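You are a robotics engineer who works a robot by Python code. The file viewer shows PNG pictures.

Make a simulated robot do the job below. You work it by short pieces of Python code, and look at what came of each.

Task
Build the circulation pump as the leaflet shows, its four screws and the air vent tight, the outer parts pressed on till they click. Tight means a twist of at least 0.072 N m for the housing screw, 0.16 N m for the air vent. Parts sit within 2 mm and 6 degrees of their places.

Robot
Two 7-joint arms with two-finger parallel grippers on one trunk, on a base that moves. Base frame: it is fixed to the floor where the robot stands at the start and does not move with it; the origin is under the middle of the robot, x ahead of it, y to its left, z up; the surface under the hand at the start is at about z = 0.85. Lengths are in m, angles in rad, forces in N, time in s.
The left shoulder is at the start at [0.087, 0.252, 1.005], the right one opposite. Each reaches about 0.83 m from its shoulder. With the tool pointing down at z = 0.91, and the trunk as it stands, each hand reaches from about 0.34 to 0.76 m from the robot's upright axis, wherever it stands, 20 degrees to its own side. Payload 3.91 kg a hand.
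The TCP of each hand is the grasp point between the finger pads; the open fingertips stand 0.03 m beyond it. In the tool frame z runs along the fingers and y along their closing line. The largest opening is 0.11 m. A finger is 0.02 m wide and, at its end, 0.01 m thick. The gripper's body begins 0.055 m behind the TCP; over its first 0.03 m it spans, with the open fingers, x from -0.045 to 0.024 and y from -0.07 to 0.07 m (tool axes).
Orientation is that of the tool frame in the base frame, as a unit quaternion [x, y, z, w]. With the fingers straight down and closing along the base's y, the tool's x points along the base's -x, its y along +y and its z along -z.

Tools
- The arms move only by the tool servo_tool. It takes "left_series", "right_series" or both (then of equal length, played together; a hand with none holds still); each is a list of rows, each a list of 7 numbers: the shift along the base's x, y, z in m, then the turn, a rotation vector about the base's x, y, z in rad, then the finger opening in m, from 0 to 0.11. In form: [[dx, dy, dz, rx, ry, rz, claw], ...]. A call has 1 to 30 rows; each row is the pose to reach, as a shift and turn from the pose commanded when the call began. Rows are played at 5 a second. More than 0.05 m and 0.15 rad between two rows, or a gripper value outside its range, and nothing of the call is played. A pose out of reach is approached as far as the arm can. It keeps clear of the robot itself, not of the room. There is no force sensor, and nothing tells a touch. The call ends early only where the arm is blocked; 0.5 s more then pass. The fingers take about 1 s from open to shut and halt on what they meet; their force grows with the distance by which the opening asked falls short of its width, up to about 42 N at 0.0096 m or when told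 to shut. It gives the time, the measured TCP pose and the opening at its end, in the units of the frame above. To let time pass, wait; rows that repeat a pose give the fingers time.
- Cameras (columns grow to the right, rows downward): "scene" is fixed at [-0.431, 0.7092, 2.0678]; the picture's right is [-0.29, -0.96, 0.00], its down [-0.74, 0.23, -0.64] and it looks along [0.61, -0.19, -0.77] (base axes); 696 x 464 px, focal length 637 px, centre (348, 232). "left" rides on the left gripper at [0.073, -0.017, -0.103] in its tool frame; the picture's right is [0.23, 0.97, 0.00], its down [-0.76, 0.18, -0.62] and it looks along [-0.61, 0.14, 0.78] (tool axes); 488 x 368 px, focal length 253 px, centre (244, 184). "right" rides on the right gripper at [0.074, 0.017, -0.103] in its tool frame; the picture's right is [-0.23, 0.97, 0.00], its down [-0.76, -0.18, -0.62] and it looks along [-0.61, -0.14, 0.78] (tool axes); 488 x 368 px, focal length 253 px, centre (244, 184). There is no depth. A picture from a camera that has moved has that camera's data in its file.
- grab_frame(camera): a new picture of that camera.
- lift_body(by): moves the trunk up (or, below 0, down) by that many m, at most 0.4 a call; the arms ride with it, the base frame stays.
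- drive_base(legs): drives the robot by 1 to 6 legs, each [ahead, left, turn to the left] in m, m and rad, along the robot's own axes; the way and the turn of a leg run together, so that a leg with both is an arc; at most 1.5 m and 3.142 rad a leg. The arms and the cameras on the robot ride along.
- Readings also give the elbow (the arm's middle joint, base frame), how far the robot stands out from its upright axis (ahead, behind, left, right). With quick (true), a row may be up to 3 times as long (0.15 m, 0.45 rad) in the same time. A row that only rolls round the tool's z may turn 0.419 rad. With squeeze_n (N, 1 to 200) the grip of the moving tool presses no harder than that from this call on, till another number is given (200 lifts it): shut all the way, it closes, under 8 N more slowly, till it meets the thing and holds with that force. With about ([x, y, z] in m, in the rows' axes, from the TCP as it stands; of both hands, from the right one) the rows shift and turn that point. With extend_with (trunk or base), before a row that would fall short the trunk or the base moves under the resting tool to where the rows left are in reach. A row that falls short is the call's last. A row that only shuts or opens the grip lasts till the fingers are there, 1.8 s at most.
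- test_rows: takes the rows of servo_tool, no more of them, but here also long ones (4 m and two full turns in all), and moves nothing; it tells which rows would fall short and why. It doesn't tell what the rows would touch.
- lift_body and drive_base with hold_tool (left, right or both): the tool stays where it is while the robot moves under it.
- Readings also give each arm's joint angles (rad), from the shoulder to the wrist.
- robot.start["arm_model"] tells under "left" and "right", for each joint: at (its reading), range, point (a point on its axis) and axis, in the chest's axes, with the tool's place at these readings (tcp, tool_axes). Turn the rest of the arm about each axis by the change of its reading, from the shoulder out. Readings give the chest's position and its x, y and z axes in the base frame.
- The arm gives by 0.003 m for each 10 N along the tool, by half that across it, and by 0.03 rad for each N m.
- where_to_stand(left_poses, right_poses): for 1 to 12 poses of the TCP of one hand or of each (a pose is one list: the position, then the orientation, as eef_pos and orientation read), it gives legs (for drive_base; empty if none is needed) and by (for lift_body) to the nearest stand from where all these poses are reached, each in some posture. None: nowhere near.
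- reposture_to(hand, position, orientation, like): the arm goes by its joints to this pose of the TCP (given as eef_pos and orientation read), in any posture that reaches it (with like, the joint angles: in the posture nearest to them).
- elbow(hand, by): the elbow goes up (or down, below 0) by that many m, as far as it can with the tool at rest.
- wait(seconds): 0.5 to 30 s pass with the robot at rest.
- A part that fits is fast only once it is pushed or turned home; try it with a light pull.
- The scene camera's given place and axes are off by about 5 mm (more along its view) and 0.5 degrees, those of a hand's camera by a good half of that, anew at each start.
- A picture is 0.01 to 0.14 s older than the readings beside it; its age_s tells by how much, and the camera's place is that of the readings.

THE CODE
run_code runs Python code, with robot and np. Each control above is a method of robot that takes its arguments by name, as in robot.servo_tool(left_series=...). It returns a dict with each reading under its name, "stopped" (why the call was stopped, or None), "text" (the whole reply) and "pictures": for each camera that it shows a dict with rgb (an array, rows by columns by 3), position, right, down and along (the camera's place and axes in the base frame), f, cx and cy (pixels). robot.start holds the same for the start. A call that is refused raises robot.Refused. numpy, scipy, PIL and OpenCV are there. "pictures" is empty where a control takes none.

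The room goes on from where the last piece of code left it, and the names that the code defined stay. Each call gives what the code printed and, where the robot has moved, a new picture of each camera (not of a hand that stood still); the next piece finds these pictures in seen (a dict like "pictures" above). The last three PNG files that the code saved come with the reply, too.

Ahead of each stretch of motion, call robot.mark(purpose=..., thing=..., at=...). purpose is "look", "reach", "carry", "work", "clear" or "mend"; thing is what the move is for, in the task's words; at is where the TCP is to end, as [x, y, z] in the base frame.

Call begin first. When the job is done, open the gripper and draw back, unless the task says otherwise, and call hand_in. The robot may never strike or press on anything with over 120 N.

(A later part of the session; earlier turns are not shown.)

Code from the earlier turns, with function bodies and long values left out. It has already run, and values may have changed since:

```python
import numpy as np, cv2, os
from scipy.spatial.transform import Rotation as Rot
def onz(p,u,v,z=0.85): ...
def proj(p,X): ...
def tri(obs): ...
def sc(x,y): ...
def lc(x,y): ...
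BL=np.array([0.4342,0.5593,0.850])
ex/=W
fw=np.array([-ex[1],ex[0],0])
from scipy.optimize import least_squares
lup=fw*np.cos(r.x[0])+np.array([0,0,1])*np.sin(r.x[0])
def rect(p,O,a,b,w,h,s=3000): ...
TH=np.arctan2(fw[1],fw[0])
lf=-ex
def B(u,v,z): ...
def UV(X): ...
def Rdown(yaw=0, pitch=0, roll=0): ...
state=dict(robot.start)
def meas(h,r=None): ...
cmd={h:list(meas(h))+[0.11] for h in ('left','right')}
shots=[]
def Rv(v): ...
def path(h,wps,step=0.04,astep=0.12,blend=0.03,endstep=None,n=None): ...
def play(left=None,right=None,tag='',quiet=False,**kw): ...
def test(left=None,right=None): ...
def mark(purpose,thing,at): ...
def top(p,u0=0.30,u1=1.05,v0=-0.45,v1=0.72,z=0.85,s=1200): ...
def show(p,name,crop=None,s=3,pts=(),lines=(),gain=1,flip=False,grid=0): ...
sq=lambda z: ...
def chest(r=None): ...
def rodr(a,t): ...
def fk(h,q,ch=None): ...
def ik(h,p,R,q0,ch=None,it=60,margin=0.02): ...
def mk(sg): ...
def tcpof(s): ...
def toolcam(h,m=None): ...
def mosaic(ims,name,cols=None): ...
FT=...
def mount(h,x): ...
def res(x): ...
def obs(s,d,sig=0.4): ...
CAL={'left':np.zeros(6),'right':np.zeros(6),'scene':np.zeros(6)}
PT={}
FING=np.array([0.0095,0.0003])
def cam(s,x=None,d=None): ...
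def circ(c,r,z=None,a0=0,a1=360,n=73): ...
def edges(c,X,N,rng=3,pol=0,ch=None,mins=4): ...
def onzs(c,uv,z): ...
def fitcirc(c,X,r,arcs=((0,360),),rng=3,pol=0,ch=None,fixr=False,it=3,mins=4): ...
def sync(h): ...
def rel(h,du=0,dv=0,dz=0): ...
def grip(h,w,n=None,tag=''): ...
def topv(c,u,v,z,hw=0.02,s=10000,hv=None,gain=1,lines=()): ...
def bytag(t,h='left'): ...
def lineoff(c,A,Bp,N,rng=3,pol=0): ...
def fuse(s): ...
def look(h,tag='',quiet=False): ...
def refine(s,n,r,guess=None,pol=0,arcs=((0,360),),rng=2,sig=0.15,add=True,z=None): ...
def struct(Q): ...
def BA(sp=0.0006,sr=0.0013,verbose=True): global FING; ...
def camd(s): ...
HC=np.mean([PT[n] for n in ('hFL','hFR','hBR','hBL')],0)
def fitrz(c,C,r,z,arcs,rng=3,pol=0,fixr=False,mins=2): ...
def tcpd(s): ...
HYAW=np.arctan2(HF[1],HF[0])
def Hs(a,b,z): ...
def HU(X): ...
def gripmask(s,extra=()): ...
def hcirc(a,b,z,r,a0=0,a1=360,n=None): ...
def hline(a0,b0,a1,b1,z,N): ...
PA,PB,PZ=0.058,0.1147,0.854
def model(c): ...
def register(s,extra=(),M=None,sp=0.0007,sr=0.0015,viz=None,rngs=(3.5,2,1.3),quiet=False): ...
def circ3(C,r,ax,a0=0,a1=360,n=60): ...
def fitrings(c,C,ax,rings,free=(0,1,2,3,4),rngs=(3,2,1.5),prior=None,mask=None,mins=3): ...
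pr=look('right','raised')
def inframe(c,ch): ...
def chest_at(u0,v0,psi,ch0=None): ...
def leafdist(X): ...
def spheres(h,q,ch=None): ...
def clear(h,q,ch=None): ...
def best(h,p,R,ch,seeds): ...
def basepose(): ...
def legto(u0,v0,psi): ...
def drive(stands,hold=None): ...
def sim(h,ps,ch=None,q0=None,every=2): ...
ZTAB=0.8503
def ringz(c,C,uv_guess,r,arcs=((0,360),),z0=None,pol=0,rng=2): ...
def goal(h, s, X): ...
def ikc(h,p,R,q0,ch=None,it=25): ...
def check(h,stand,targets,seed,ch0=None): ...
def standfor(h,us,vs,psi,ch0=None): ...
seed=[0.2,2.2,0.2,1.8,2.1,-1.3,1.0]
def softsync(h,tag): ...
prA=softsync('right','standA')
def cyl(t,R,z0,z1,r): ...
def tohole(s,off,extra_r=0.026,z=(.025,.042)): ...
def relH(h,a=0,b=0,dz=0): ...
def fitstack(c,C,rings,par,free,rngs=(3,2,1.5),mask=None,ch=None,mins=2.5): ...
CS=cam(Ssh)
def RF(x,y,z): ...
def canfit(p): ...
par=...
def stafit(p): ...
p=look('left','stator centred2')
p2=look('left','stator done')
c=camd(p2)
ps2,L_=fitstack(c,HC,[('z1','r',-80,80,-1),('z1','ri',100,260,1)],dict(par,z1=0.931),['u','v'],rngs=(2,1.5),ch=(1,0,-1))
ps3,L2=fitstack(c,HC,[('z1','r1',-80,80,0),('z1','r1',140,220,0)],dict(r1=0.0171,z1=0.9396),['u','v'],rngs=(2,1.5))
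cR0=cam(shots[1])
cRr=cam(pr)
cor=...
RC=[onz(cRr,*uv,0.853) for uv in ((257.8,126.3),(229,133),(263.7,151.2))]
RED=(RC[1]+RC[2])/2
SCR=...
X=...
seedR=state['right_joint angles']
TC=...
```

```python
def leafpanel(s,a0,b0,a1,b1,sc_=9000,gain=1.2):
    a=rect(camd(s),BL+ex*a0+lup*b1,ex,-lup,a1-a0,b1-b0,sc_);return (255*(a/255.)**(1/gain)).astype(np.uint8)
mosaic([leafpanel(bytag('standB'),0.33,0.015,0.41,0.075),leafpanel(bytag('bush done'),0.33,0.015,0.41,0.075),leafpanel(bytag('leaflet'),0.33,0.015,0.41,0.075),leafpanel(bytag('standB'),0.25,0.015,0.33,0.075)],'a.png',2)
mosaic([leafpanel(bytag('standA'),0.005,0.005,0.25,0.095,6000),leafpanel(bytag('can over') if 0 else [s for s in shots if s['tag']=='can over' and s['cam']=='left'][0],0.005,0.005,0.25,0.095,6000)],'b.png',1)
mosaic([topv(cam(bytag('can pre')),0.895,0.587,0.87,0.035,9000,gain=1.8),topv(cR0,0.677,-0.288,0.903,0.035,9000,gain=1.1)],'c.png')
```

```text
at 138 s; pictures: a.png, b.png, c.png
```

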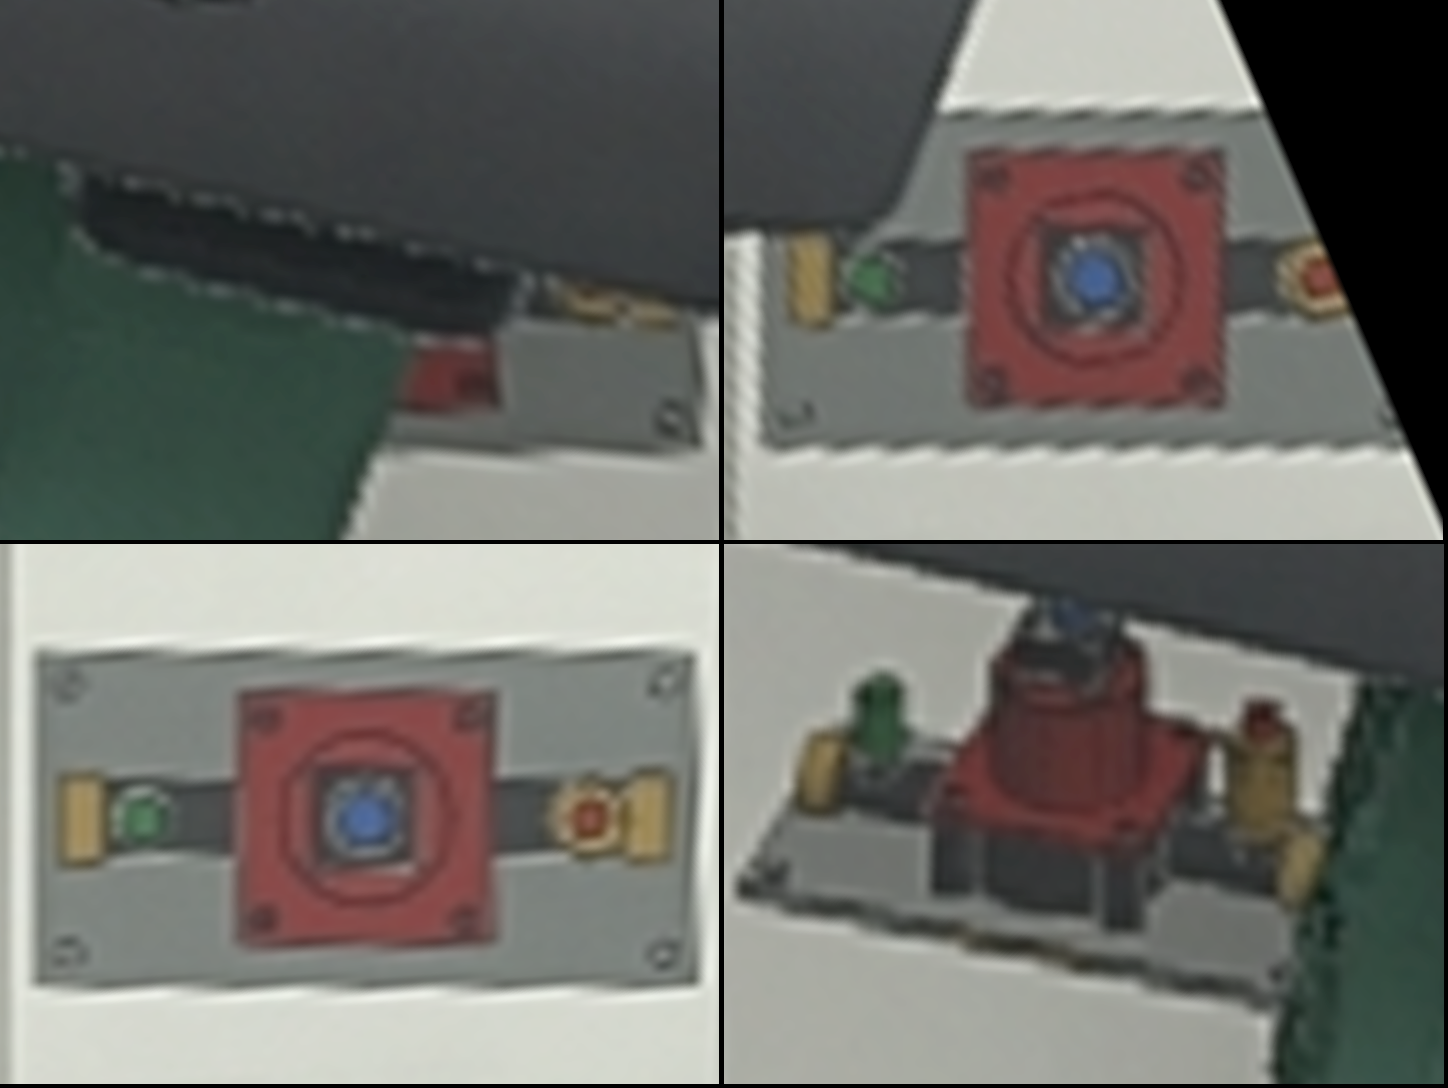

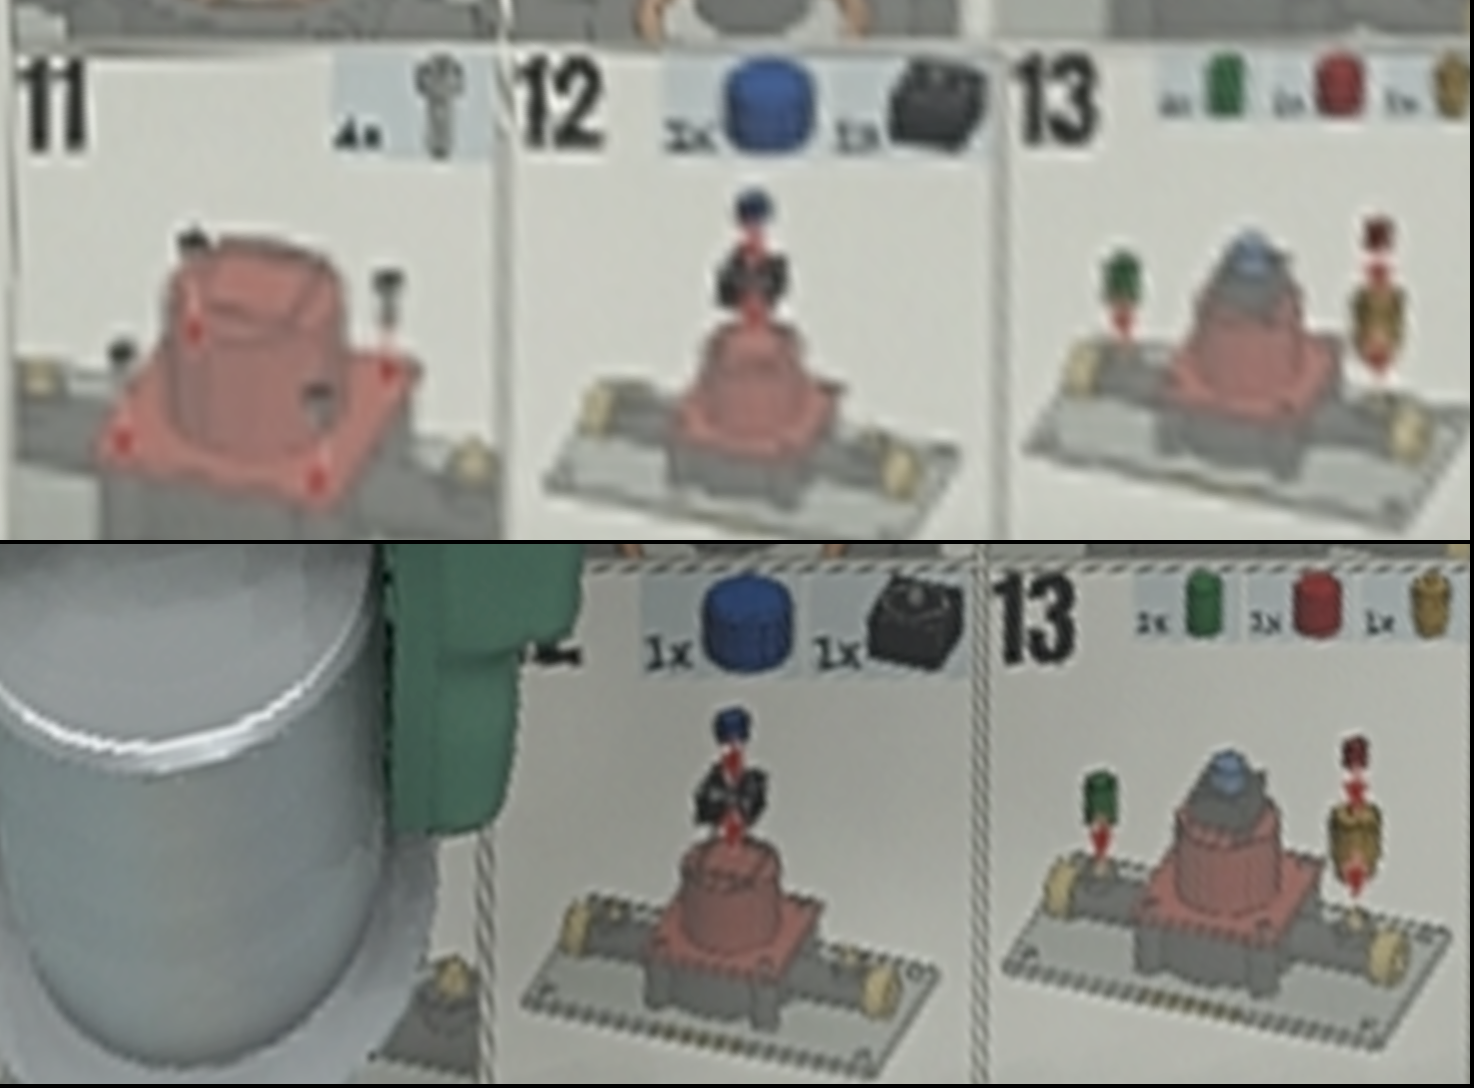

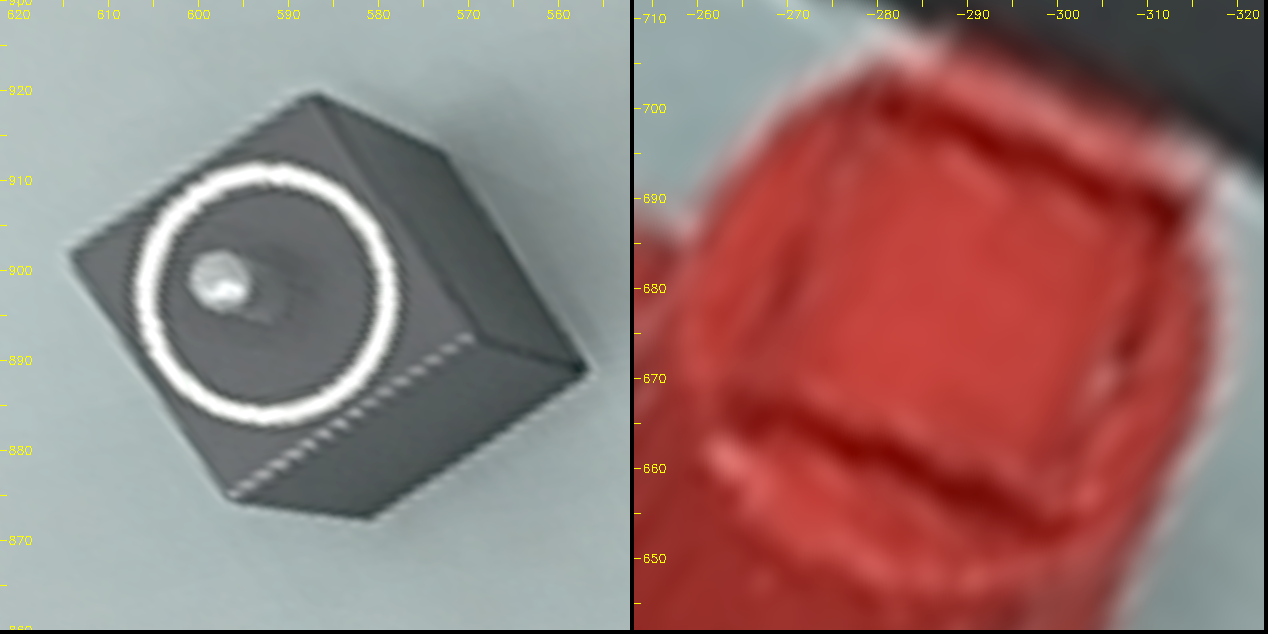

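```python
def sweep(st,hs=('left','right')):
    X0,h0=basepose();a,l,th=legto(*st);ch=chest()
    for h in hs:
        Xs,rs=spheres(h,state[h+'_joint angles']);t,_=meas(h);out=[]
        for f in np.linspace(0,1,11):
            k=1 if abs(th*f)<1e-5 else np.sin(th*f/2)/(th*f/2)
            X=X0+Rot.from_euler('z',h0+th*f/2).apply([a*f*k,l*f*k,0]);Rz=Rot.from_euler('z',th*f).as_matrix()
            out.append((*UV(X+Rz@(t-X0))[:2],(leafdist(X+(Xs-X0)@Rz.T)-rs).min(),X@fw+0.045*np.cos(h0+th*f-TH)+0.16*abs(np.sin(h0+th*f-TH))))
        print(h);print(np.round(np.array(out).T,3))
stC=standfor('right',0.125,-0.115,-14);stC=(stC[0],stC[1],np.radians(stC[2]))
sweep(stC)
mark('reach','red motor housing (step 10)',RED+[0,0,0.05])
r=drive([stC])
softsync('left','standC');prC=softsync('right','standC')
RY=np.radians(-23.0)
psR=path('right',[(RED+[0,0,0.19]-fw*0.02,Rdown(TH+RY),0.09),(RED+[0,0,0.125],None,None)],blend=0.05)
psL=path('left',[(B(0.62,0.42,1.01),Rdown(TH+0.6),None),(B(0.72,0.47,1.0),Rdown(TH+np.radians(15)),0.06)],blend=0.05)
sim('left',psL);sim('right',psR);n=max(len(psR),len(psL));test(left=psL+[psL[-1]]*(n-len(psL)),right=psR+[psR[-1]]*(n-len(psR)))
```

```text
left
[[0.49  0.507 0.524 0.54  0.554 0.567 0.579 0.589 0.596 0.602 0.606]
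 [0.178 0.184 0.193 0.203 0.215 0.229 0.244 0.26  0.277 0.295 0.314]
 [0.164 0.149 0.135 0.121 0.108 0.097 0.087 0.079 0.072 0.066 0.061]
 [0.301 0.284 0.268 0.255 0.244 0.236 0.23  0.227 0.226 0.228 0.233]]
right
[[ 0.003  0.038  0.077  0.121  0.169  0.221  0.275  0.331  0.389  0.447  0.505]
 [ 0.055  0.008 -0.035 -0.073 -0.106 -0.134 -0.155 -0.171 -0.18  -0.182 -0.178]
 [ 0.64   0.61   0.576  0.539  0.499  0.457  0.414  0.369  0.323  0.276  0.227]
 [ 0.301  0.284  0.268  0.255  0.244  0.236  0.23   0.227  0.226  0.228  0.233]]
legs [[ 0.295 -0.26   1.121]]
stopped None stand [0.149  0.1327 0.    ] -16.25119389103575 t 141.4
left [0.6084 0.2875 1.0042] err [-2.  -0.6  1.5] [1.5 1.4 6.5]
right [ 0.4923 -0.198   1.1207] err [ 1.8 -2.1  0.7] [-2.  -0.1  7. ]
left standC TCP [0.6086 0.2878 1.0037] err mm [-1.83 -0.31  1.  ] rot mrad [1.6 0.3 6.3] w 0.0635
right standC TCP [ 0.4921 -0.1985  1.1204] err mm [ 1.52 -2.57  0.45] rot mrad [-1.3 -0.2  6.6] w 0.1096
[0.6097 0.3018 1.0044] e 0.0 clear [ 0.059 13.     0.319] elbow [0.4984 0.5512 1.3381] [-0.55  2.25  0.63  2.13  1.77 -1.07  2.3 ]
[0.6148 0.3607 1.0072] e 0.0 clear [ 0.059 13.     0.318] elbow [0.4624 0.6017 1.3156] [-0.46  2.06  0.55  2.13  1.73 -1.16  1.93]
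[0.6318 0.4175 1.0083] e 0.0 clear [ 0.066 13.     0.307] elbow [0.4317 0.6346 1.2885] [-0.38  1.9   0.49  2.05  1.7  -1.26  1.52]
[0.6895 0.4547 1.0031] e 0.0 clear [ 0.059 13.     0.257] elbow [0.4491 0.6214 1.2917] [-0.48  1.96  0.53  1.79  1.78 -1.22  1.07]
[0.72 0.47 1.  ] e 0.0 clear [ 0.065 13.     0.23 ] elbow [0.4642 0.6088 1.2929] [-0.56  2.01  0.56  1.64  1.84 -1.2   0.86]
[ 0.5057 -0.2061  1.1142] e 0.0 clear [ 0.234 12.     0.437] elbow [ 0.2678 -0.4026  1.3072] [ 2.31  0.84 -1.83  1.94 -1.28  1.53 -2.07]
[ 0.5638 -0.2377  1.0869] e 0.0 clear [ 0.189 12.     0.377] elbow [ 0.2959 -0.3901  1.2926] [ 2.22  0.76 -1.86  1.7  -1.33  1.5  -2.2 ]
[ 0.6249 -0.2709  1.0582] e 0.0 clear [ 0.16  12.     0.313] elbow [ 0.3326 -0.3666  1.2739] [ 2.13  0.64 -1.87  1.37 -1.34  1.46 -2.35]
[ 0.6673 -0.2885  1.0104] e 0.0 clear [ 0.147 12.     0.27 ] elbow [ 0.3658 -0.3389  1.2436] [ 2.01  0.52 -1.88  1.09 -1.35  1.41 -2.48]
[ 0.6773 -0.2885  0.978 ] e 0.0 clear [ 0.14 12.    0.26] elbow [ 0.3765 -0.3279  1.2249] [ 1.95  0.47 -1.89  1.01 -1.36  1.36 -2.51]
every row is in reach
at 141 s; pictures: scene, right, left
```

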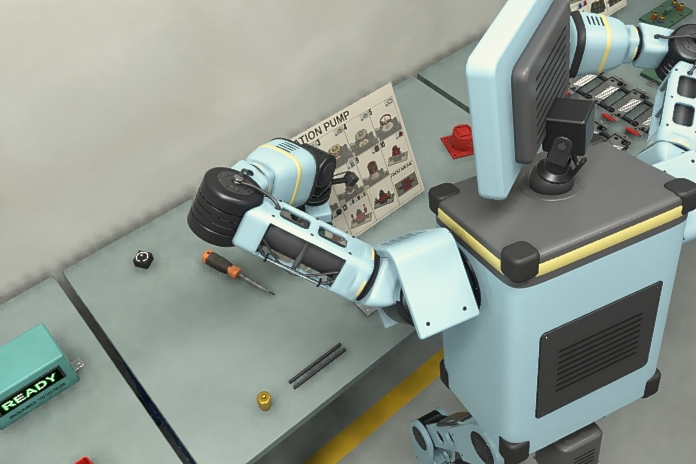

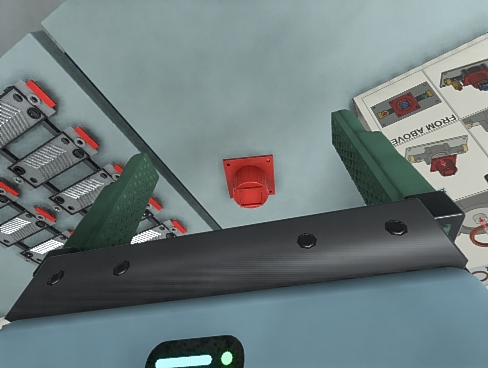

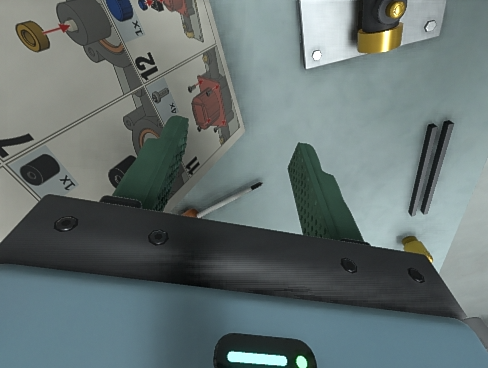

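```python
r=play(left=psL,right=psR,squeeze_n=200)
pl=look('left','driver far');p=look('right','red pre');c=cam(p);uv=proj(c,RED+[0,0,.025])
show(c,'a.png',(uv[0]-90,uv[1]-85,uv[0]+90,uv[1]+75),7,grid=10,gain=1.1)
mosaic([show(prC,None,(125,140,175,210),10,grid=5,gain=1.6),show(prC,None,(320,95,370,165),10,grid=5,gain=1.6),show(p,None,(145,140,195,210),10,grid=5,gain=1.6),show(p,None,(305,95,355,165),10,grid=5,gain=1.6)],'b.png',2)
```

```text
left t 143.7 uvz [0.7202 0.4699 1.0029] err mm [ 0.22 -0.1   2.9 ] rot err [ 0.0019  0.0007 -0.0015] w 0.0607 q [-0.571, 2.016, 0.557, 1.642, 1.843, -1.203, 0.859]
right t 143.7 uvz [ 0.6781 -0.2895  0.9783] err mm [ 0.78 -1.01  0.3 ] rot err [ 0.004  -0.002   0.0008] w 0.0896 q [1.927, 0.476, -1.857, 1.007, -1.388, 1.372, -2.517]
left driver far TCP [0.7201 0.4695 1.0025] err mm [ 0.13 -0.51  2.53] rot mrad [ 2.7  1.2 -1.5] w 0.0607
right red pre TCP [ 0.678  -0.2892  0.978 ] err mm [ 0.7  -0.63 -0.04] rot mrad [ 3.6 -3.3  2.2] w 0.0896
at 144 s; pictures: scene, right, left, a.png, b.png
```

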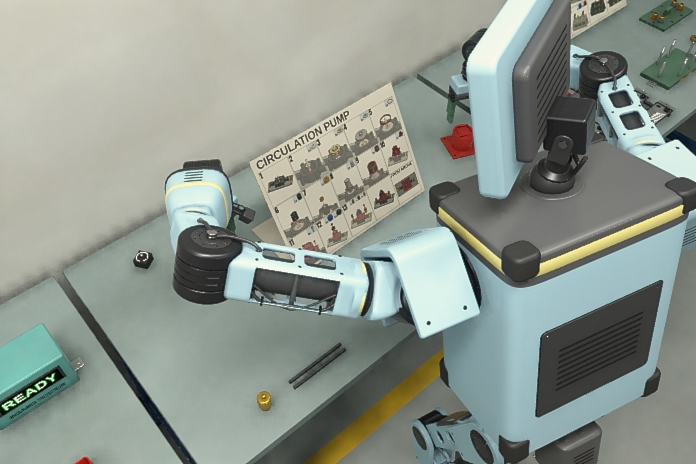

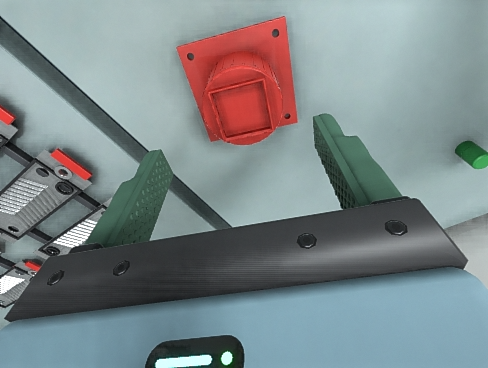

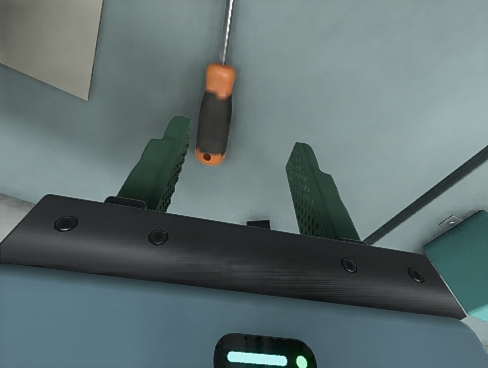

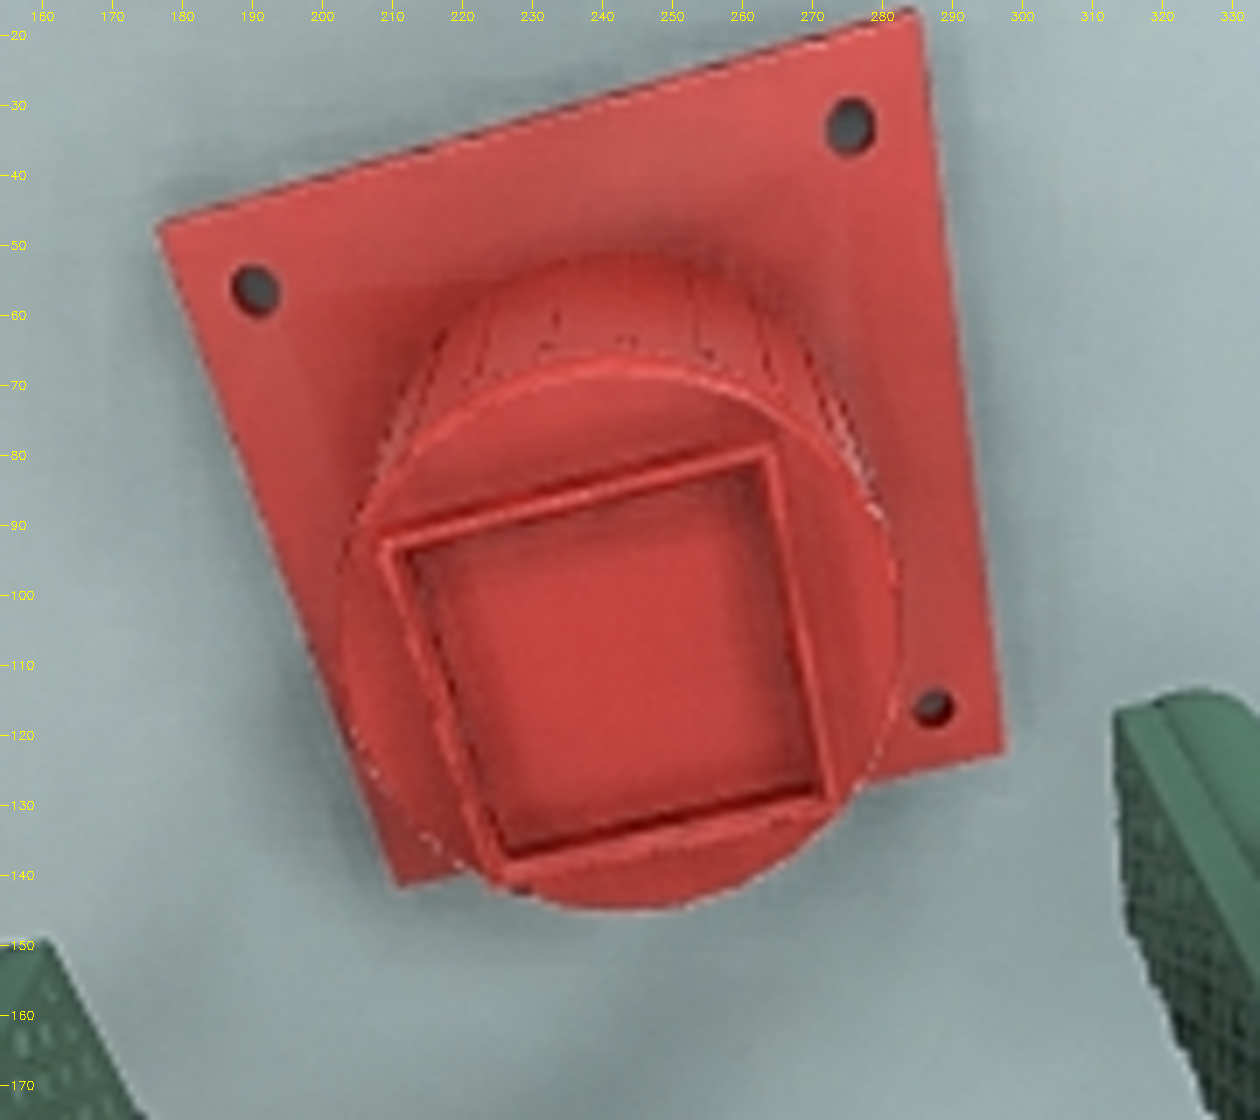

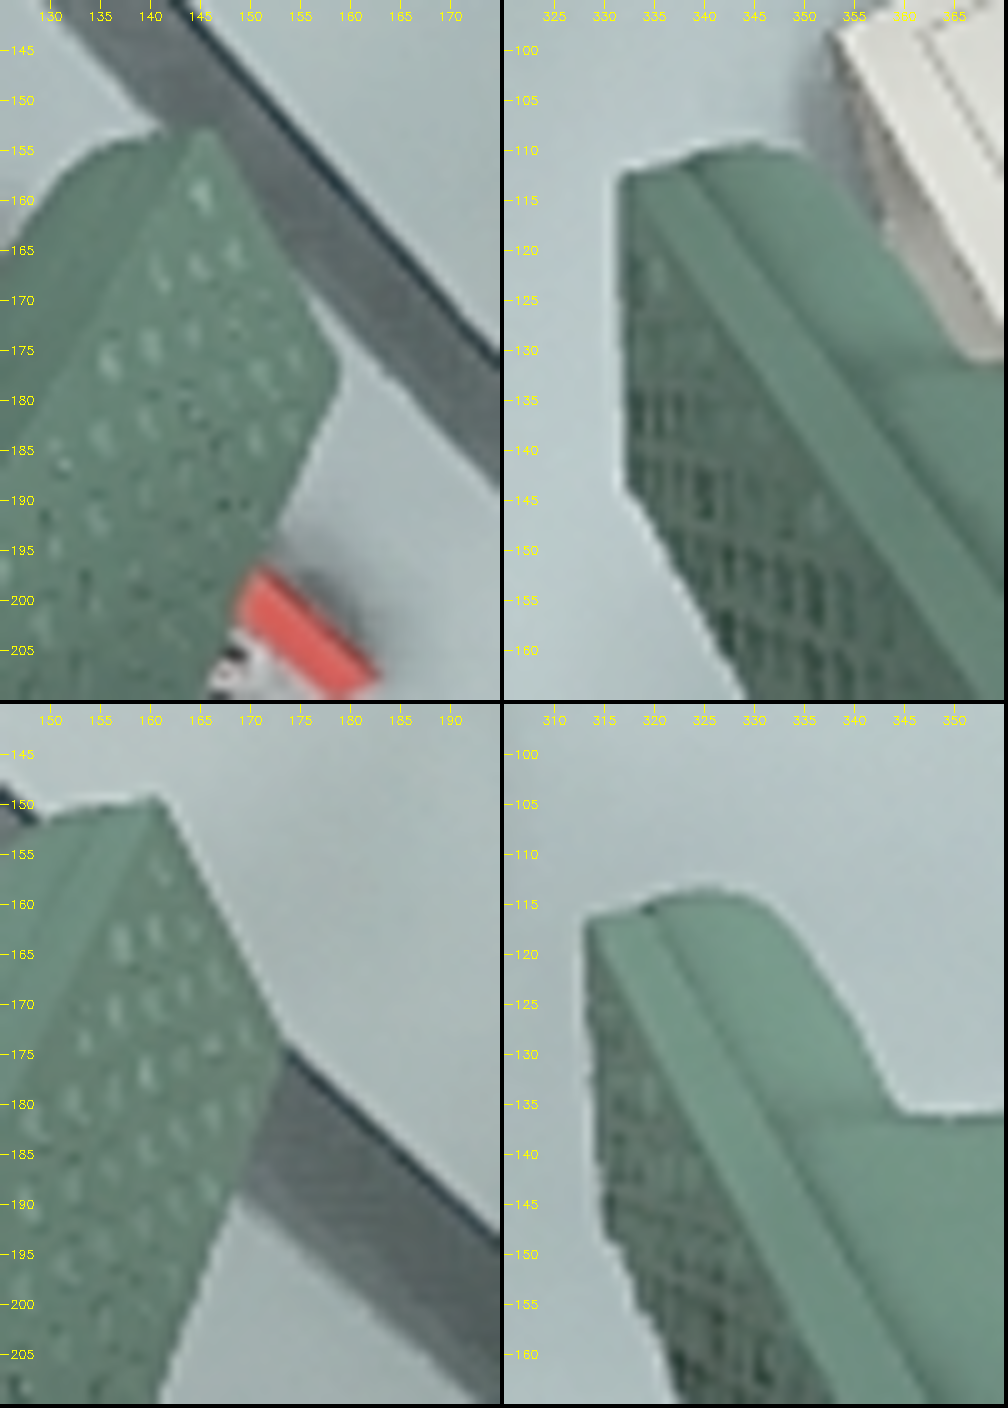

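```python
FT['right']=[(-1,1,.1096,146.0,152.3,1),(-1,-1,.1096,159.3,177.3,1),(1,1,.1096,331.4,112.3,1),(1,-1,.1096,332.0,138.6,.8),(-1,1,.0896,161.0,149.2,1),(-1,-1,.0896,173.4,174.5,.8),(1,1,.0896,313.1,116.4,1),(1,-1,.0896,315,143.3,.6)]
pRed=p;R0s=shots[1]
mosaic([show(prC,None,(215,145,285,215),9,grid=5),show(R0s,None,(215,172,285,235),9,grid=5),show(prA,None,(300,0,385,85),7.4,grid=5,gain=1.3),show(prA,None,(290,165,345,215),11,grid=5)],'a.png',2)
```

```text
at 144 s; pictures: a.png
```

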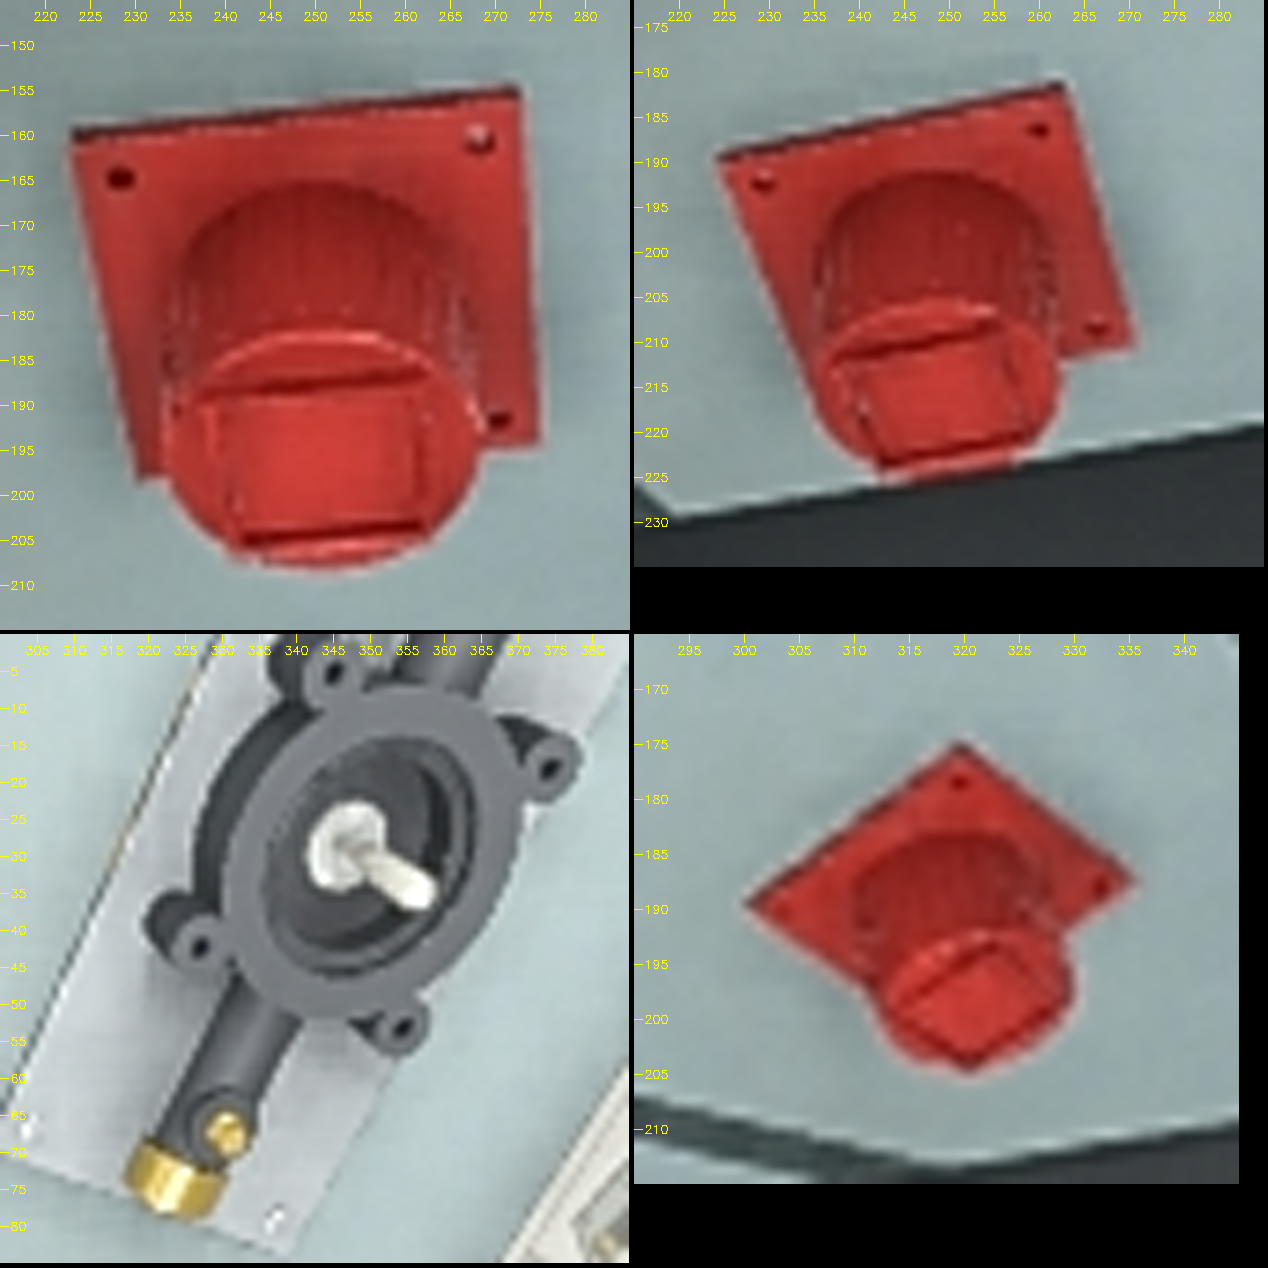

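```python
OR=[]
def obsR(s,d,sig=0.4):
    for n,uv in d.items(): OR.append((s,n,uv[0],uv[1],sig))
for s,l,sg in ((pRed,((190.6,56.6),(275.4,33.0),(287.3,116.0)),0.25),(prC,((228.3,164.7),(268.3,160.3),(270.4,191.6)),0.35),(R0s,((229.4,192.3),(259.8,186.3),(266.4,208.5)),0.35),(prA,((303.6,190.0),(319.7,178.4),(332.6,187.8)),0.4),(pr,((232.3,135.7),(255.2,130.0),(260.3,149.8)),0.4)):
    obsR(s,dict(zip(('rFR','rFL','rBL'),l)),sg)
obsR(prA,dict(hFL=(345.2,5.0),hBL=(374.3,18.0),hFR=(327.0,42.2),hBR=(354.5,53.2),tip=(357.0,35.3),nR=(331.0,67.5),bFR=(303.5,67.0),bBR=(337.2,79.0)),0.35)
obsR(R0s,dict(bBR=lc(310,991)),0.5)
def sqpts(u,v,yaw,z,s=0.0349):
    f=Rot.from_euler('z',TH+yaw).apply([1,0,0]);l=np.array([-f[1],f[0],0]);C=B(u,v,z)
    return dict(rFR=C-f*s-l*s,rFL=C-f*s+l*s,rBL=C+f*s+l*s,rBR=C+f*s-l*s)
def BAR(verbose=True):
    sh=[]
    for o in OR:
        if not any(o[0] is s for s in sh): sh.append(o[0])
    def res(x):
        x=x*1e-3;m=x[:6];Q=dict(PT,**sqpts(*x[6:10]));D=x[10:].reshape(-1,6);r=[]
        for s,d in zip(sh,D):
            c=cam(s,m,d)
            for s2,n,u,v,sg in OR:
                if s2 is s: r+=list((proj(c,Q[n] if isinstance(n,str) else n)-[u,v])/sg)
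        tc=toolcam('right',mount('right',m))
        for sy,sx,w,u,v,wt in FT['right']: r+=list((proj(tc,[sx*FING[0],sy*(w/2+FING[1]),0.03])-[u,v])*wt/0.4)
        return np.r_[r,m[:3]/0.003,m[3:]/0.005,(D[:,:3]/0.0006).ravel(),(D[:,3:]/0.0013).ravel(),(x[9]-0.8535)/0.001]
    r=least_squares(res,np.r_[CAL['right'],0.677,-0.288,RY,0.8535,np.zeros(6*len(sh))]*1e3,method='lm');x=r.x*1e-3
    CAL['right']=x[:6]
    for s,d in zip(sh,x[10:].reshape(-1,6)): s['_d']=d
    print('mount',r.x[:6],'+-',np.sqrt(np.diag(np.linalg.inv(r.jac.T@r.jac)))[:6],'red',x[6:10],np.degrees(x[8]),'chi2',2*r.cost,len(r.fun)-len(r.x));print(np.round(x[10:].reshape(-1,6)*1e3,2))
    return x[6:10]
red=BAR();c=camd(pRed);RED=B(red[0],red[1],ZTAB);RY=red[2]
parR,L_=fitstack(c,RED,[('z1','r',-35,35,0),('z1','r',130,230,-1),('zf','r',130,230,1)],dict(zf=red[3],z1=0.902,r=0.030),['r','z1'],rngs=(4,2,1.5))
def square(C,yaw,s,z):
    f=Rot.from_euler('z',TH+yaw).apply([1,0,0]);l=np.array([-f[1],f[0],0]);C=np.r_[C[:2],z]
    return np.array([C+f*a*s+l*b*s for a,b in ((1,1),(1,-1),(-1,-1),(-1,1),(1,1))])
show(c,'a.png',(uv[0]-80,uv[1]-80,uv[0]+80,uv[1]+65),8,grid=10,gain=1.1,lines=L_+[square(RED,RY,.0443,red[3]),square(RED,RY,.0195,.906)])
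```

```text
mount [ 0.2968  4.0841  0.3204 -4.0025  3.5924  5.0197] +- [0.2413 0.2444 0.2529 1.2481 1.3475 1.3024] red [ 0.6761 -0.2838 -0.3942  0.854 ] -22.58738674901795 chi2 84.27504916178262 61
[[-0.1  -0.06 -0.11 -0.02  0.02  0.05]
 [-0.07  0.07 -0.17  0.09  0.34  0.02]
 [ 0.07 -0.04  0.13 -0.22 -0.39  0.3 ]
 [-0.31  0.02 -0.35 -0.03  1.16  0.52]
 [ 0.1  -0.06  0.07 -0.19 -0.34 -0.05]]
{'zf': 854.02, 'z1': 902.07, 'r': 29.33, 'u': 676.09, 'v': -283.75} [(11, 0.08), (13, 0.07), (10, 0.51)]
at 144 s; pictures: a.png
```

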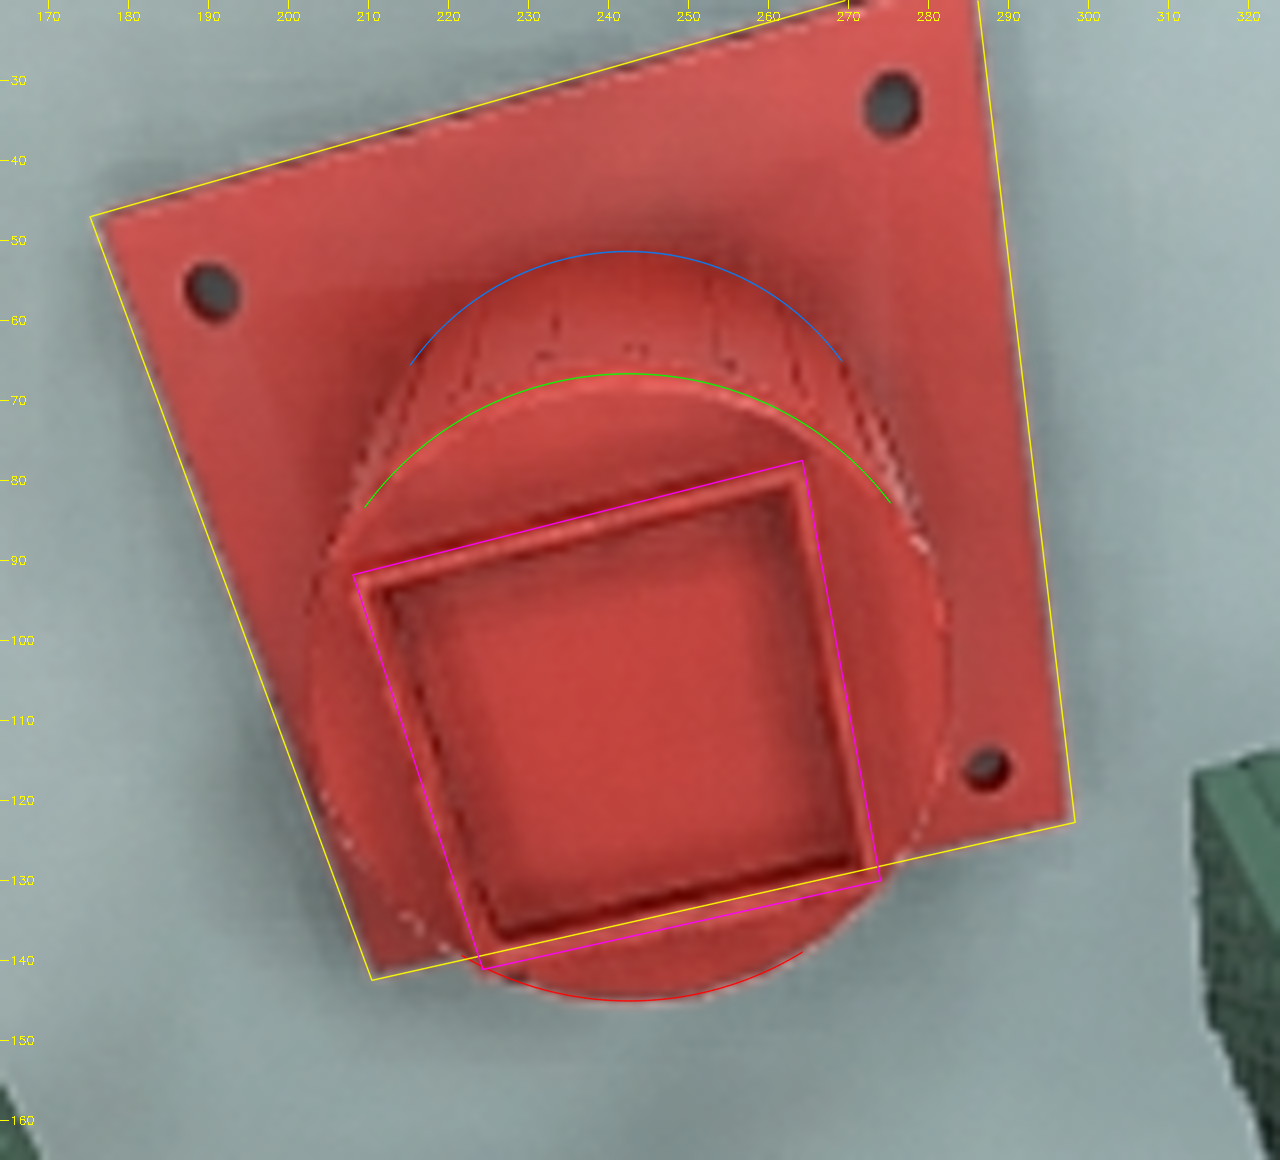

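```python
g=goal('right',pRed,RED+[0,0,0.046]);mark('reach','red motor housing (step 10)',g)
Rr=Rdown(TH+RY)
ps=path('right',[(g+[0,0,0.05],Rr,0.076),(g,None,None)],step=0.025,endstep=0.006);test(right=ps)
r=play(right=ps,quiet=True)
grip('right',0.0,30)
p=look('right','red gripped');c=cam(p);t,R=tcpd(p)
def redholes(c,t,R,off,yawrel=0,show_=True):
    """front holes of the held flange -> centre of the flange top, yaw, in the world"""
    C=t+R@off;P_=[]
    for sy in (-1,1):
        X0=C+R@Rot.from_euler('z',yawrel).apply([0.0349,0.0349*sy,0]);X,r0,e,E=fitcirc(c,X0,0.0028,((0,360),),3,1,(1,0,0));X,r0,e,E=fitcirc(c,X,r0,((0,360),),1.5,1,(1,0,0));P_.append(X)
    a=P_[1]-P_[0];s=np.linalg.norm(a)/2;k=0.0349/s;P_=[c['position']+(X-c['position'])*k for X in P_]
    l=a/np.linalg.norm(a);f=np.cross(l,-R[:,2]);Cn=(P_[0]+P_[1])/2+f*0.0349
    yaw=np.arctan2(f[1],f[0]);print('half spacing',round(s*1e3,2),'r',round(r0*1e3,2),'tool',R.T@(Cn-t),'yaw rel tool deg',round(np.degrees(yaw-np.arctan2(-R[1,0],-R[0,0])),2))
    return Cn,yaw
Cn,yaw=redholes(c,t,R,np.array([0,0,t[2]-red[3]]));offRed=R.T@(Cn-t)
show(c,'a.png',(150,50,330,235),6,gain=1.1,lines=[square(Cn,yaw-TH,.0437,Cn[2]),circ(Cn,.0295,Cn[2]+.048)])
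```

```text
every row is in reach
right t 146.1 uvz [ 0.6762 -0.2843  0.8968] err mm [ 0.7  -1.24  0.35] rot err [ 0.004  -0.002  -0.0064] w 0.06 q [1.81, 0.433, -1.909, 0.944, -1.4, 1.234, -2.529]
right red gripped TCP [ 0.6761 -0.2842  0.8957] err mm [ 0.59 -1.11 -0.71] rot mrad [ 3.1 -4.4 -4.9] w 0.06
half spacing 34.9 r 2.83 tool [-0.0001 -0.0004  0.0417] yaw rel tool deg 0.23
at 146 s; pictures: scene, right, a.png
```

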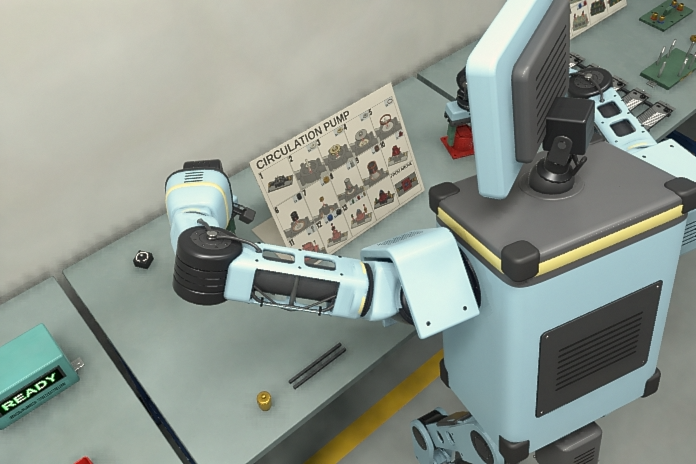

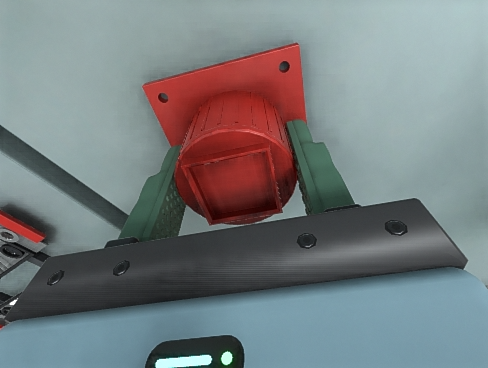

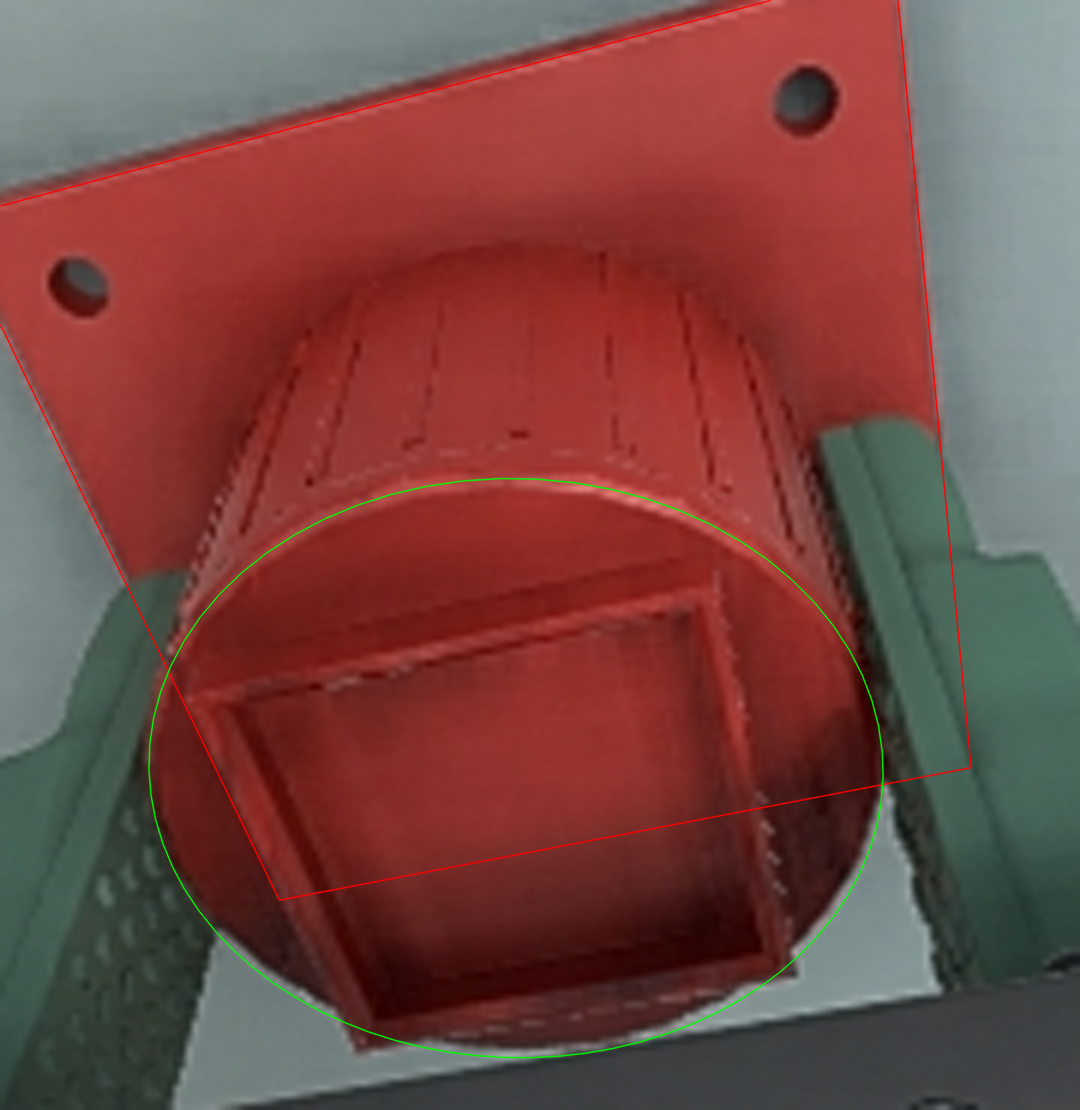

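```python
cc=camd(bytag('disc done'));LL=[]
for sg in (1,-1):
    Cc=Hs(0,sg*0.0783,0)
    q_,L_=fitstack(cc,Cc,[('zb','rb',60,120,0),('zb','rb',240,300,0),('zb','rb',140,220,-1)],dict(zb=0.889,rb=0.0105),['zb','rb'],rngs=(3,2,1.5),mins=1.5);LL+=L_
    for a,b in ((-1,sg),):
        q_,L_=fitstack(cc,Hs(a*.0349,b*.0349,0),[('zp','r',110,250,1)],dict(zp=PZ,r=0.00845),['zp'],rngs=(2,1.5));LL+=L_
q_,L_=fitstack(cc,HC,[('zp','r',160,200,1)],dict(zp=PZ,r=0.0418),['zp'],rngs=(2,1.5));LL+=L_
show(cc,'a.png',(95,10,380,165),5,gain=1.4,lines=LL)
mark('carry','red motor housing (step 10)',Hs(0,0,0.9385))
RH=Rdown(HYAW-np.radians(0.23))
ps=path('right',[(rel('right',0,0,0.07),None,None),(B(0.55,-0.12,1.01),Rdown(TH-0.15),None),(Hs(0,0.0004,1.015),RH,None),(Hs(0,0.0004,0.982),None,None)],blend=0.035,endstep=0.005)
sim('right',ps,every=3);r=test(right=ps)
```

```text
{'zb': 890.01, 'rb': 10.16, 'u': 490.62, 'v': 254.4} [(6, 0.91), (10, 0.11), (13, 0.11)]
{'zp': 858.1, 'r': 8.45, 'u': 455.25, 'v': 211.39} [(22, 0.1)]
{'zb': 890.11, 'rb': 11.04, 'u': 488.89, 'v': 97.81} [(10, 0.12), (5, 0.58), (13, 0.16)]
{'zp': 858.91, 'r': 8.45, 'u': 454.47, 'v': 141.6} [(23, 0.08)]
{'zp': 859.28, 'r': 41.8, 'u': 489.76, 'v': 176.11} [(6, 0.05)]
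[ 0.6755 -0.2831  0.9141] e 0.0 clear [ 0.131 12.     0.262] elbow [ 0.382  -0.3213  1.1916] [ 1.84  0.45 -1.91  0.98 -1.39  1.26 -2.52]
[ 0.6387 -0.2352  0.9792] e 0.0 clear [ 0.101 12.     0.302] elbow [ 0.3595 -0.3478  1.2377] [ 2.    0.55 -1.91  1.35 -1.41  1.33 -2.34]
[ 0.5683 -0.1437  1.0036] e 0.0 clear [ 0.109 17.     0.378] elbow [ 0.3514 -0.3521  1.2628] [ 2.08  0.57 -1.9   1.76 -1.44  1.33 -2.09]
[ 0.5326 -0.0344  1.0114] e 0.0 clear [ 0.13  17.     0.417] elbow [ 0.3911 -0.299   1.2739] [ 2.1   0.37 -1.85  1.88 -1.43  1.32 -1.85]
[0.5091 0.0812 1.0134] e 0.0 clear [ 0.152 17.     0.442] elbow [ 0.4311 -0.2086  1.2756] [ 2.09  0.08 -1.8   1.81 -1.41  1.32 -1.68]
[0.4901 0.1747 1.0076] e 0.0 clear [ 0.165 17.     0.456] elbow [ 0.4443 -0.1224  1.2675] [ 2.07 -0.18 -1.77  1.65 -1.4   1.32 -1.61]
[0.4898 0.1765 0.982 ] e 0.0 clear [ 0.152 17.     0.455] elbow [ 0.4463 -0.118   1.2536] [ 2.03 -0.2  -1.82  1.64 -1.43  1.29 -1.6 ]
every row is in reach
at 146 s; pictures: scene, a.png
```

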